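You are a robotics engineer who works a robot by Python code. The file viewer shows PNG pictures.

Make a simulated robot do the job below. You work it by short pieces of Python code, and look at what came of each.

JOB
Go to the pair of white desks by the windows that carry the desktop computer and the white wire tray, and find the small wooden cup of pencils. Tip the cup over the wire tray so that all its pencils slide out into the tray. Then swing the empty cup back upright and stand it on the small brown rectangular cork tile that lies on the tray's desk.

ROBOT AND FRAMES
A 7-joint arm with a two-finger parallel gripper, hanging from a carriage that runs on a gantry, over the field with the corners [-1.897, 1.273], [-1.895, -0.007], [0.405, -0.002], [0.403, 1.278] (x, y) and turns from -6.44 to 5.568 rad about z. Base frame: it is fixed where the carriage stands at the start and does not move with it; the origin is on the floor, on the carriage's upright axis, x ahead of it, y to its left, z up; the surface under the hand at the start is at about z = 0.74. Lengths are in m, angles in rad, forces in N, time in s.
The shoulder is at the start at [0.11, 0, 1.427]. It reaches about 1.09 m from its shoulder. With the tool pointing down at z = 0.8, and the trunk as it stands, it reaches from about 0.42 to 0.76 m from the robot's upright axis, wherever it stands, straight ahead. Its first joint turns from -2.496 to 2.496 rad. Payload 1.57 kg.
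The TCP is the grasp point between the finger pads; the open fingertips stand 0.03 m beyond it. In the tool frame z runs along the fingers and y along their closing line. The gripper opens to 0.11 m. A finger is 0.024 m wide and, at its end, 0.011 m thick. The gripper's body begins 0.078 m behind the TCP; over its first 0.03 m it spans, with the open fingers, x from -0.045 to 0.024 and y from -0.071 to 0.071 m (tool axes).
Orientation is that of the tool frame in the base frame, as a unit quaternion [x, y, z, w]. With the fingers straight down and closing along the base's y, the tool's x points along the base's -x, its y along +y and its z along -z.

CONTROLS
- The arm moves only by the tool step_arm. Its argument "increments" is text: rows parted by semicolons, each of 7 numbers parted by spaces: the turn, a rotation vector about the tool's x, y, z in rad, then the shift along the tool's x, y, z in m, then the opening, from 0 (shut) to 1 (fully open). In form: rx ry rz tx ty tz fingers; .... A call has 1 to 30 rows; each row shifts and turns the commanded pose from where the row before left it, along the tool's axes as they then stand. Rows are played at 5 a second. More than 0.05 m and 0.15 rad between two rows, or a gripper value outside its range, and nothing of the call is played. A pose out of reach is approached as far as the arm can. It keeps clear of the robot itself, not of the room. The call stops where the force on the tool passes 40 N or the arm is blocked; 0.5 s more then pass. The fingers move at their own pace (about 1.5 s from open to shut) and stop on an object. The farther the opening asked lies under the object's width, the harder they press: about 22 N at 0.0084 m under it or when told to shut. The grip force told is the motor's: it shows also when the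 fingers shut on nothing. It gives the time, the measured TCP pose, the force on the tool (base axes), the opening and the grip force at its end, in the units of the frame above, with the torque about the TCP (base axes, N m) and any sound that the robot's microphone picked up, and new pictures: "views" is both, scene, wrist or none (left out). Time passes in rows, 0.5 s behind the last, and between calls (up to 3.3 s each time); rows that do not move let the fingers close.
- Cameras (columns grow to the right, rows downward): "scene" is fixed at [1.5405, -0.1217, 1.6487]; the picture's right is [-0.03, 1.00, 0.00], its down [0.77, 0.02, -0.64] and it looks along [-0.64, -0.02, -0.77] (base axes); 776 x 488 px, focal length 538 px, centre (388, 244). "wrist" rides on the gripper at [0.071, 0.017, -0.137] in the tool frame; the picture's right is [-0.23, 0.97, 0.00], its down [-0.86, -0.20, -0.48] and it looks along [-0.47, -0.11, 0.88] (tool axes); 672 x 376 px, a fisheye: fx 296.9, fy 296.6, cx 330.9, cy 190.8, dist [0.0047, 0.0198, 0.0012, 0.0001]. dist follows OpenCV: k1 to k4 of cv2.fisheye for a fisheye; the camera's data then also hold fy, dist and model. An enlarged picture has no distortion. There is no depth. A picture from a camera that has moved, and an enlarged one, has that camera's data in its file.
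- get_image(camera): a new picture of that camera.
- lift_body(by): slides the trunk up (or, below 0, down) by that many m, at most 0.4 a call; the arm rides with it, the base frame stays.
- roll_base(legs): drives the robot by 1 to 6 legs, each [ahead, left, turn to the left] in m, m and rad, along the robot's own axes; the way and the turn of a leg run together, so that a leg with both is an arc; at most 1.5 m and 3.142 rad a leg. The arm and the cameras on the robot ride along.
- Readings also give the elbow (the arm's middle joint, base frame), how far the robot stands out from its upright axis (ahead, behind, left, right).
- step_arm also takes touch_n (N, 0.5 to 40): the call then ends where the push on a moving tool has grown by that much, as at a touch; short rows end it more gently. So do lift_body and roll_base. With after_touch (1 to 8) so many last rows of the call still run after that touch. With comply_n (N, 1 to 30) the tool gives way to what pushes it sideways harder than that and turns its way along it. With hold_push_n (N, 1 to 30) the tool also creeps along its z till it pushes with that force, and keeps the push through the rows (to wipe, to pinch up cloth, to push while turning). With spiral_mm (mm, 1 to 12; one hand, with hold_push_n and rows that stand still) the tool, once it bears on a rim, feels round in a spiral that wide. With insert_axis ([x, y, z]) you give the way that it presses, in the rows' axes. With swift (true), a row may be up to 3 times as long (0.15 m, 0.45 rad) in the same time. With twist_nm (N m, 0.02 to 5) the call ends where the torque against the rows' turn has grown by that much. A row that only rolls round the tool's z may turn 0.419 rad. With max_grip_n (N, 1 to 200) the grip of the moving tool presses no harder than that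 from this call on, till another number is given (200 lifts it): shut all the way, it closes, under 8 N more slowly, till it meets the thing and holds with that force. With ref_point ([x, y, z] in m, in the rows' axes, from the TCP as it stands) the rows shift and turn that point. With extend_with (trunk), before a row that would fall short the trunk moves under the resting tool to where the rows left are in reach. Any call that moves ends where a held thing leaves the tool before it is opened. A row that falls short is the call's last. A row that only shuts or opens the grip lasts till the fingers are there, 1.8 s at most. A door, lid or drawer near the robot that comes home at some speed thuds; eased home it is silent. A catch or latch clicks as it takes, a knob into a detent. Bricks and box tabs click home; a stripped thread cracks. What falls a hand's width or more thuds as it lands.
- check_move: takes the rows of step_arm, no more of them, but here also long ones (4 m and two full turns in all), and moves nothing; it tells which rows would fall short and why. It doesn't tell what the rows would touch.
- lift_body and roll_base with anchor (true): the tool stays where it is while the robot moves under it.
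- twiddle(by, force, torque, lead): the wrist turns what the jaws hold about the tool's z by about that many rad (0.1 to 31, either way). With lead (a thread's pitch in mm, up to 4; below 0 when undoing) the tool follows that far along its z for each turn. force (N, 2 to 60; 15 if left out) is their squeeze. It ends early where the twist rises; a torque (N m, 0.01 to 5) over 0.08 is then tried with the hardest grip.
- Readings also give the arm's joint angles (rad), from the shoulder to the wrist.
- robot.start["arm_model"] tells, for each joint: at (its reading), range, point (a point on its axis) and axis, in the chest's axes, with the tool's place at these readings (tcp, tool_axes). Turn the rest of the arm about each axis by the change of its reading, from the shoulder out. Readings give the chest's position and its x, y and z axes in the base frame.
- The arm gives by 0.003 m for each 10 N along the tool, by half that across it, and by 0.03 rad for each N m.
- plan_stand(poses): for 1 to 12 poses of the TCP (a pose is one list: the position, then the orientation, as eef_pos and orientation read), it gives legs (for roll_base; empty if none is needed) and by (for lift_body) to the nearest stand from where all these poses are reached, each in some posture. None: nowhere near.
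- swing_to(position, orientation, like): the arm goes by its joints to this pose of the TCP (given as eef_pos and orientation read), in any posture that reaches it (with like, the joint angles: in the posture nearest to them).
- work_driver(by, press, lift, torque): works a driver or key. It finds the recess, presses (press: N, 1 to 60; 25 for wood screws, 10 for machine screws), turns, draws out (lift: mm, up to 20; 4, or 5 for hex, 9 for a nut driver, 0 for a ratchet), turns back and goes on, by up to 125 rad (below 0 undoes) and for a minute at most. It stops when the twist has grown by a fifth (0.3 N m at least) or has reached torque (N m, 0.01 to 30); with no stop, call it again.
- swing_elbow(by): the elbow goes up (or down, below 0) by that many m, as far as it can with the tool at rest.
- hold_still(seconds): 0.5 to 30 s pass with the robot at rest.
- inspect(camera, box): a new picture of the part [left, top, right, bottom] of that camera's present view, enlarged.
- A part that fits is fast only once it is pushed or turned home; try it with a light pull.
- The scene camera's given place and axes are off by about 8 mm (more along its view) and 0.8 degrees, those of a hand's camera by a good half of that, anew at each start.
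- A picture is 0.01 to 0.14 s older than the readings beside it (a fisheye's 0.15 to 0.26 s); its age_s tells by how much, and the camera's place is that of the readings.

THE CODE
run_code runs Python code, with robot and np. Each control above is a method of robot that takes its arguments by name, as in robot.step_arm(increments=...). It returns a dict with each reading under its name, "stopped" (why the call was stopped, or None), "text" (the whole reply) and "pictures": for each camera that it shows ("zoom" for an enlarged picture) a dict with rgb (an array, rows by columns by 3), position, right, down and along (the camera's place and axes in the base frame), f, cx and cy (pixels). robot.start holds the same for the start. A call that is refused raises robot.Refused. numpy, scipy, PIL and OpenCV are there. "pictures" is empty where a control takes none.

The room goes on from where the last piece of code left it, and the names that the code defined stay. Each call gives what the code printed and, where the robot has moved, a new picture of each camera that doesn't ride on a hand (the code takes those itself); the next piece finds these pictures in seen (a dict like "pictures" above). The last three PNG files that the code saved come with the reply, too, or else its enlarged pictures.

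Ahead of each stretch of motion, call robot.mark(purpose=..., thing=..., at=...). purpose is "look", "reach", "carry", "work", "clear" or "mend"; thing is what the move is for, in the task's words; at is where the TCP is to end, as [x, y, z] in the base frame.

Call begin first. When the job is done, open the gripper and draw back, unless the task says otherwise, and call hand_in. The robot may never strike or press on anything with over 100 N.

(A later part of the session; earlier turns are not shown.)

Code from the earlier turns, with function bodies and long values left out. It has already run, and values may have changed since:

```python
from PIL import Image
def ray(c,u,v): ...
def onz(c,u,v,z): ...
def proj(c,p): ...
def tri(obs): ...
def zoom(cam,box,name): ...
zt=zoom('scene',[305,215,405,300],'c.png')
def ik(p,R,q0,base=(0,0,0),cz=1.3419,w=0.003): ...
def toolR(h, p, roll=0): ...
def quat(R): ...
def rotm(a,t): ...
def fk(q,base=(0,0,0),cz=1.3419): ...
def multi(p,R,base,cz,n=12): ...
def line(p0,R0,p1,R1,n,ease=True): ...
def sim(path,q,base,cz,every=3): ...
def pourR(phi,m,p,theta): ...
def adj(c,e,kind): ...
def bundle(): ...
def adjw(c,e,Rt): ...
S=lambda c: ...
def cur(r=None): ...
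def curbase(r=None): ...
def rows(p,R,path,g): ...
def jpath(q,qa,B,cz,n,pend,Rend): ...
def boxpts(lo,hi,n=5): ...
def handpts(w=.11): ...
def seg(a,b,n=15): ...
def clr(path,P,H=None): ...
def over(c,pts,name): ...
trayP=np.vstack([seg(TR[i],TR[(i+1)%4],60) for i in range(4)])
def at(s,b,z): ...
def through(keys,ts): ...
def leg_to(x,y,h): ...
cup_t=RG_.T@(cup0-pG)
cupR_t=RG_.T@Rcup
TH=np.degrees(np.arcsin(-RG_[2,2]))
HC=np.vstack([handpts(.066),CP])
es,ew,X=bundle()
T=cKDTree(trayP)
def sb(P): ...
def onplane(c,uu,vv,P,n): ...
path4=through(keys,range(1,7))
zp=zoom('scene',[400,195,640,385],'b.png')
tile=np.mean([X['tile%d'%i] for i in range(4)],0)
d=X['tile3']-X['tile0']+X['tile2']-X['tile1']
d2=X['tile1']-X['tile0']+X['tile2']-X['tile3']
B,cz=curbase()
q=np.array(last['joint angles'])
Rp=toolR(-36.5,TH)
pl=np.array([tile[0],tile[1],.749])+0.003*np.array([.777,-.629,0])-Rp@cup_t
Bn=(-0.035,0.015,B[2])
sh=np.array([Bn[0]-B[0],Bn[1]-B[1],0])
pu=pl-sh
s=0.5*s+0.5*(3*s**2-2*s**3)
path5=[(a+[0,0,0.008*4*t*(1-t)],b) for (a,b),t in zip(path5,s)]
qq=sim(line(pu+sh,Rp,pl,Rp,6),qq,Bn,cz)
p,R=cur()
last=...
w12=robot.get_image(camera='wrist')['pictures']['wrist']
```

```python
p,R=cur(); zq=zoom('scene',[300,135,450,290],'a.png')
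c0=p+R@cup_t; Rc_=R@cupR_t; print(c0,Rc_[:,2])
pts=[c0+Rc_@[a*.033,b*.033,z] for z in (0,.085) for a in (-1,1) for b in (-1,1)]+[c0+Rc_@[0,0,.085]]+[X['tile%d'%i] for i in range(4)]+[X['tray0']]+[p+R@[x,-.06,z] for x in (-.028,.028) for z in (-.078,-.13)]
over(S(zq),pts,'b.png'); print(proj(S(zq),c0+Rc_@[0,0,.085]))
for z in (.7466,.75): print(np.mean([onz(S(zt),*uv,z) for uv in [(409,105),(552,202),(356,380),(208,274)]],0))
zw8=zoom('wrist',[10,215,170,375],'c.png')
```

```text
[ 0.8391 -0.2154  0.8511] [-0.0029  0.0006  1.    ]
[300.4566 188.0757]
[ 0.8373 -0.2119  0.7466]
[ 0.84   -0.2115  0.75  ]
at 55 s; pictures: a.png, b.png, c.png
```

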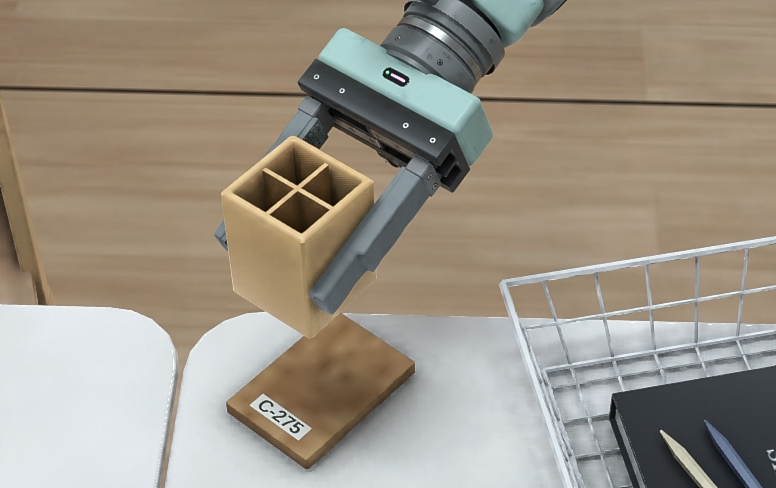

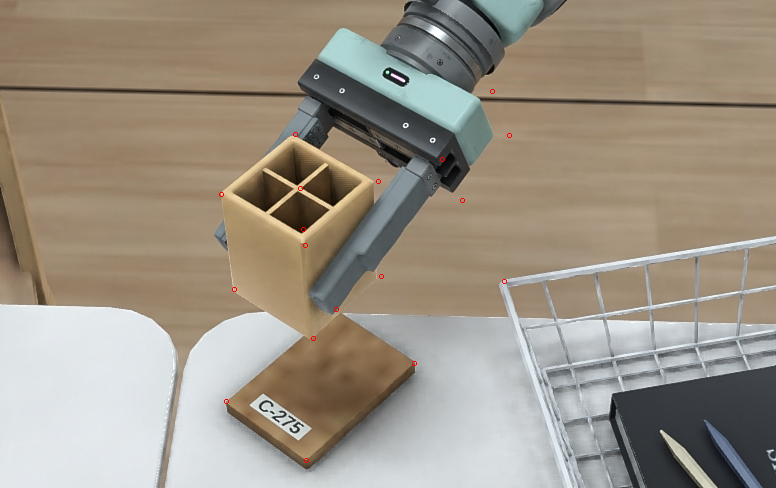

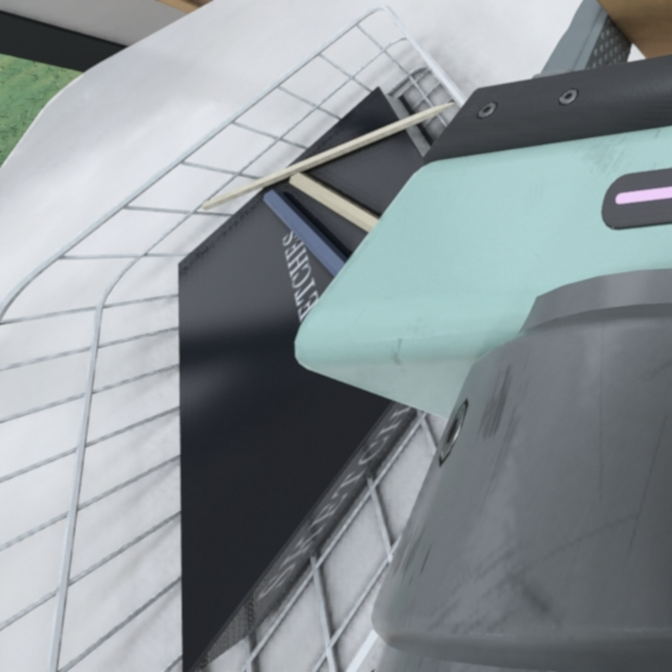

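```python
Rp=toolR(-37.2,TH); pl=np.array([.840,-.212,.749])-Rp@cup_t; print(pl)
robot.mark(purpose='carry',thing='empty wooden cup onto the cork tile',at=pl.tolist())
pa=pl+[0,0,.009]
last=robot.step_arm(increments=rows(p,R,line(p,R,pa,Rp,8),0)); print(last['eef_pos'],last['force'],last['stopped'])
p,R=cur()
if last['stopped'] is None and np.linalg.norm(p-pa)<0.004:
    last=robot.step_arm(increments=rows(pa,Rp,line(pa,Rp,pl-[0,0,.006],Rp,12,ease=False),0),touch_n=3,views='wrist'); print(last['text'])
    Image.fromarray(last['pictures']['wrist']['rgb']).save('a.png')
zq=zoom('scene',[300,175,450,300],'b.png')
```

```text
[ 0.8408 -0.213   0.7928]
rows 8 max [0.002 0.014]
[0.8409, -0.2147, 0.8023] [0.1, 0.5, -1.8] None
rows 12 max [0.    0.001]
clock: 58.4
eef_pos: [0.8419, -0.215, 0.7971]
orientation: [0.787, -0.261, 0.53, 0.177]
force: [-0.5, -1.0, -0.3]
torque: [0.01, 0.05, 0.0]
gripper_width: 0.0658
gripper_force: 21.5
joint angles: [0.258, 0.244, -0.264, 0.187, -1.321, -0.218, -2.087]
elbow: [0.4279, -0.0324, 0.9113]
joints allow a turn about the tool's z of: [5.061, -2.618]
trunk travel left (down, up): [-0.178, 0.417]
robot x, y, heading: [-0.0369, 0.0111, -0.204]
stands out: [0.953, 0.14, 0.132, 0.1]
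chest position: [-0.0366, 0.0094, 1.2382]
chest axes: [[0.9793, -0.2026, 0.0], [0.2026, 0.9793, 0.0], [0.0, 0.0, 1.0]]
stopped in row 6: the force on the tool changed by as much as was asked; the commanded pose now lies on the row's line, as far along as the tool got
at 58 s; pictures: scene, a.png, b.png
```

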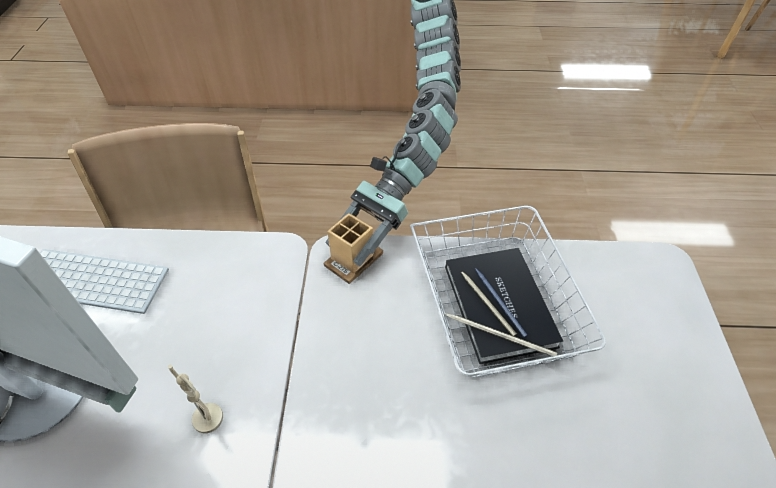

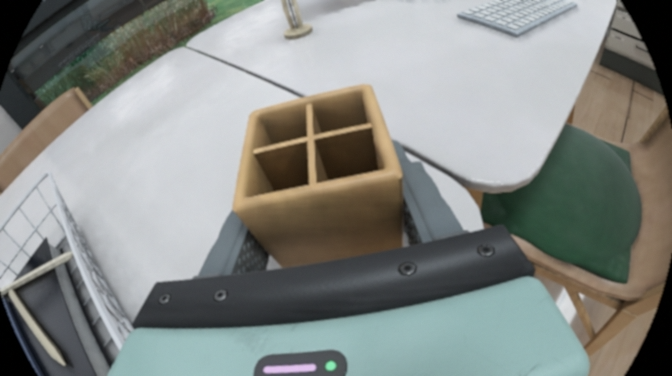

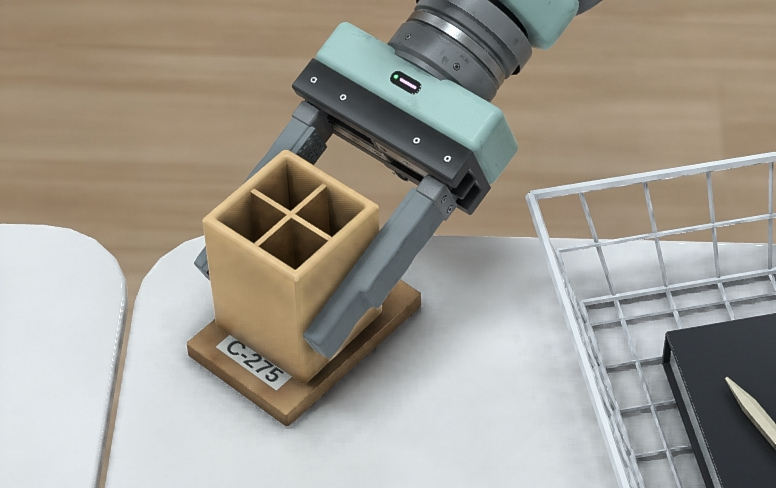

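```python
last=robot.hold_still(seconds=1.0); print(last['eef_pos'],last['force'],last.get('mean force'))
zq2=zoom('scene',[305,205,405,300],'a.png')
```

```text
[0.8418, -0.2148, 0.7968] [0.6, -0.3, 0.0] [-0.28, -0.44, -0.07]
at 59 s; pictures: scene, a.png
```

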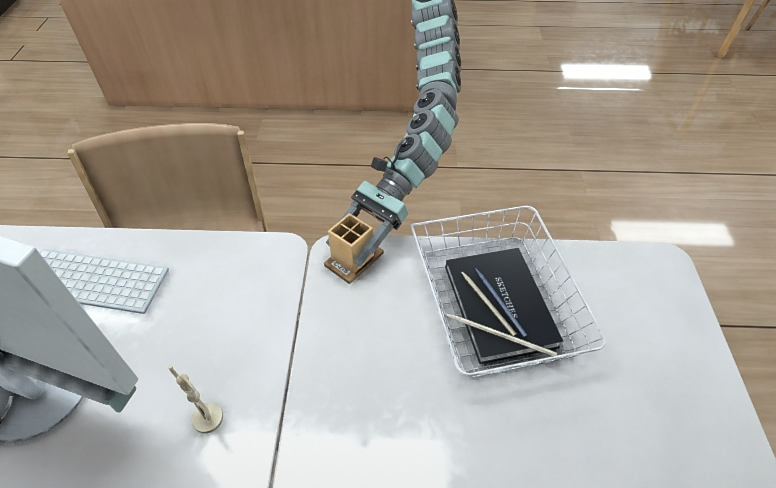

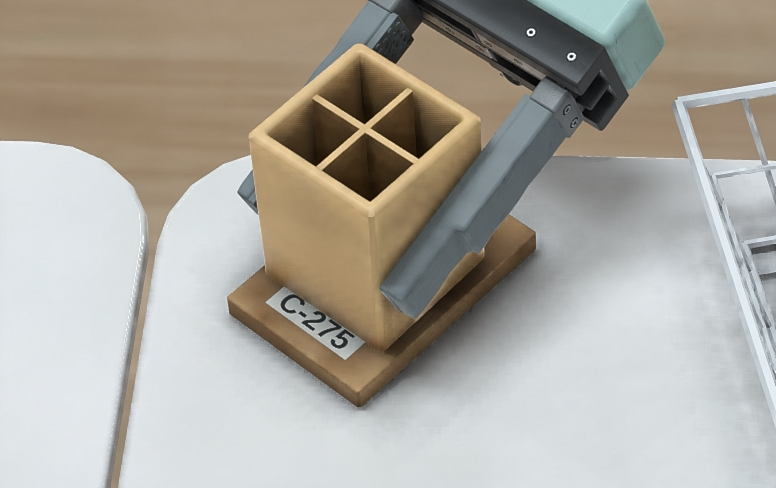

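```python
p,R=cur(); hd=np.array([np.cos(np.radians(-37)),np.sin(np.radians(-37)),0])
pe=p-0.06*hd+[0,0,.125]
path6=[(p,R)]+line(p,R,pe,R,8); print(clr(path6,trayP,handpts(.11)))
inc=rows(p,R,path6,[.86,.86,.86,1,1,1,1,1,1]); c=robot.check_move(increments=inc); print(c['text'])
if 'every row' in c['text']:
    robot.mark(purpose='clear',thing='empty wooden cup on the cork tile',at=pe.tolist())
    last=robot.step_arm(increments=inc,views='wrist'); print(last['text'])
    Image.fromarray(last['pictures']['wrist']['rgb']).save('a.png')
    zq3=zoom('scene',[305,205,405,300],'b.png')
    zp5=zoom('scene',[300,180,630,400],'c.png')
```

```text
[0.013 0.016 0.023 0.036 0.054 0.074 0.088 0.099 0.106]
rows 9 max [0.    0.021]
every row is in reach
clock: 62.5
eef_pos: [0.7949, -0.1792, 0.9217]
orientation: [0.787, -0.264, 0.529, 0.177]
force: [0.4, 0.2, 0.6]
torque: [-0.01, -0.01, 0.02]
gripper_width: 0.1097
gripper_force: 0.0
joint angles: [0.323, 0.175, -0.499, 0.328, -1.346, -0.279, -2.691]
elbow: [0.3946, 0.0445, 0.9641]
joints allow a turn about the tool's z of: [5.585, -0.349]
trunk travel left (down, up): [-0.178, 0.417]
robot x, y, heading: [-0.0369, 0.011, -0.204]
stands out: [0.909, 0.14, 0.193, 0.103]
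chest position: [-0.0366, 0.0095, 1.2382]
chest axes: [[0.9793, -0.2026, 0.0], [0.2026, 0.9793, 0.0], [0.0, 0.0, 1.0]]
at 62 s; pictures: scene, a.png, b.png, c.png
```

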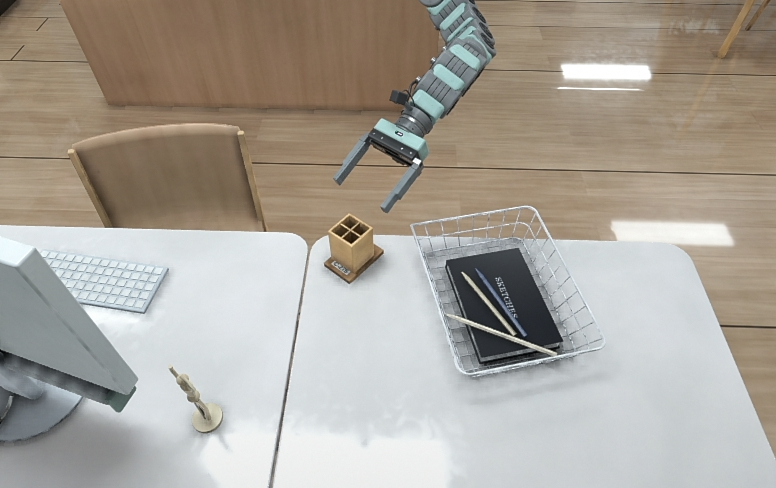

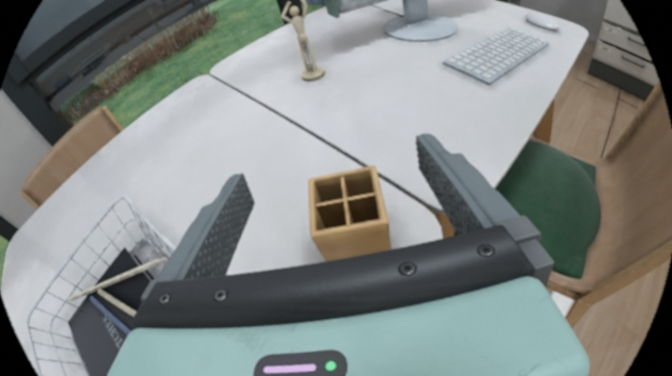

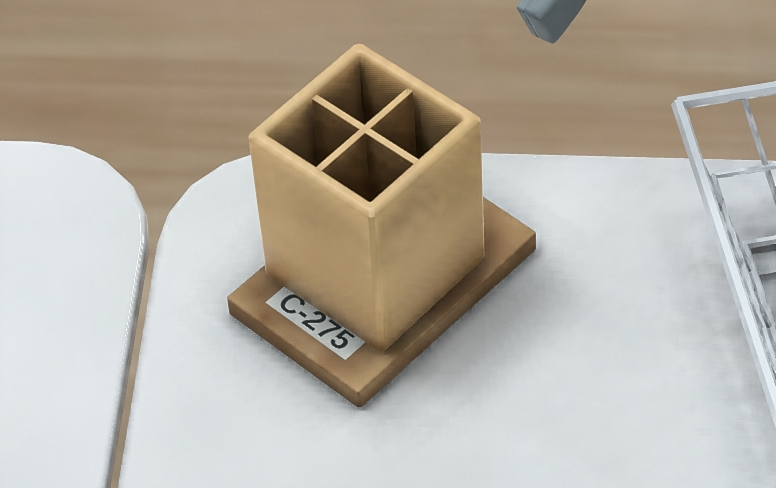

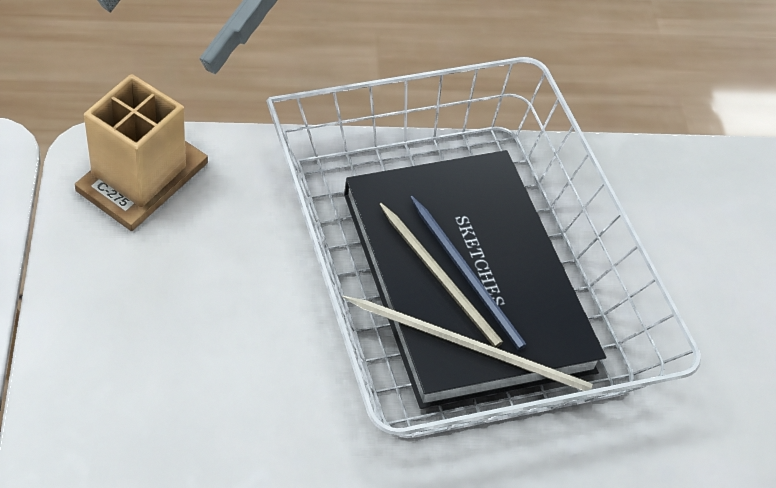

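```python
p,R=cur(); W=adjw(last['pictures']['wrist'],ew,R)
P,e=tri([(S(zp5),590,388),(W,68,299)]); print('rear end',sb(P),e)
zoom('wrist',[295,150,405,260],'a.png'); zoom('wrist',[20,190,200,370],'b.png')
```

```text
rear end [0.1435 0.0508 0.7811] [np.float64(0.0012512709285697574), np.float64(0.0012512709285697064)]
at 62 s; pictures: a.png, b.png
```

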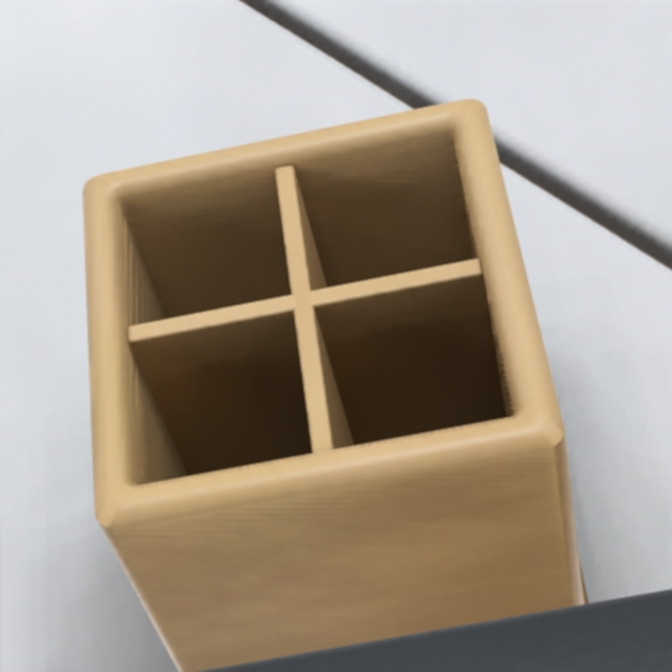

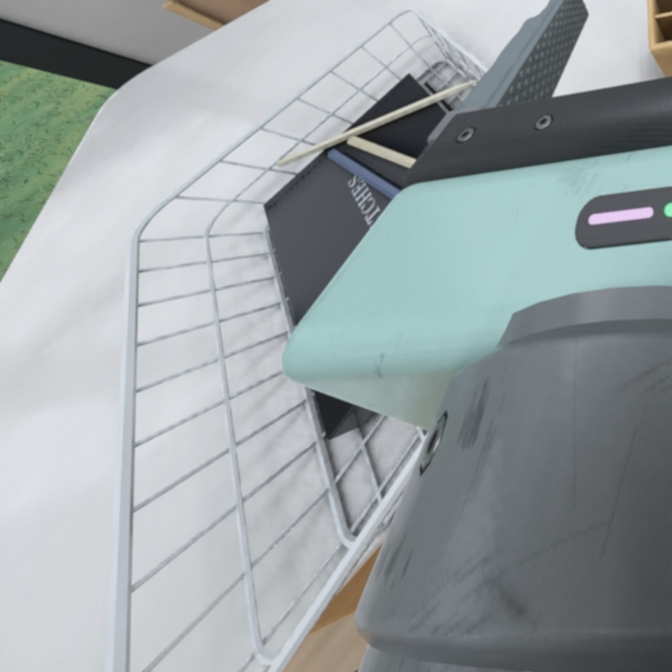

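Request:
hand_in()

```text
Handed in.
```

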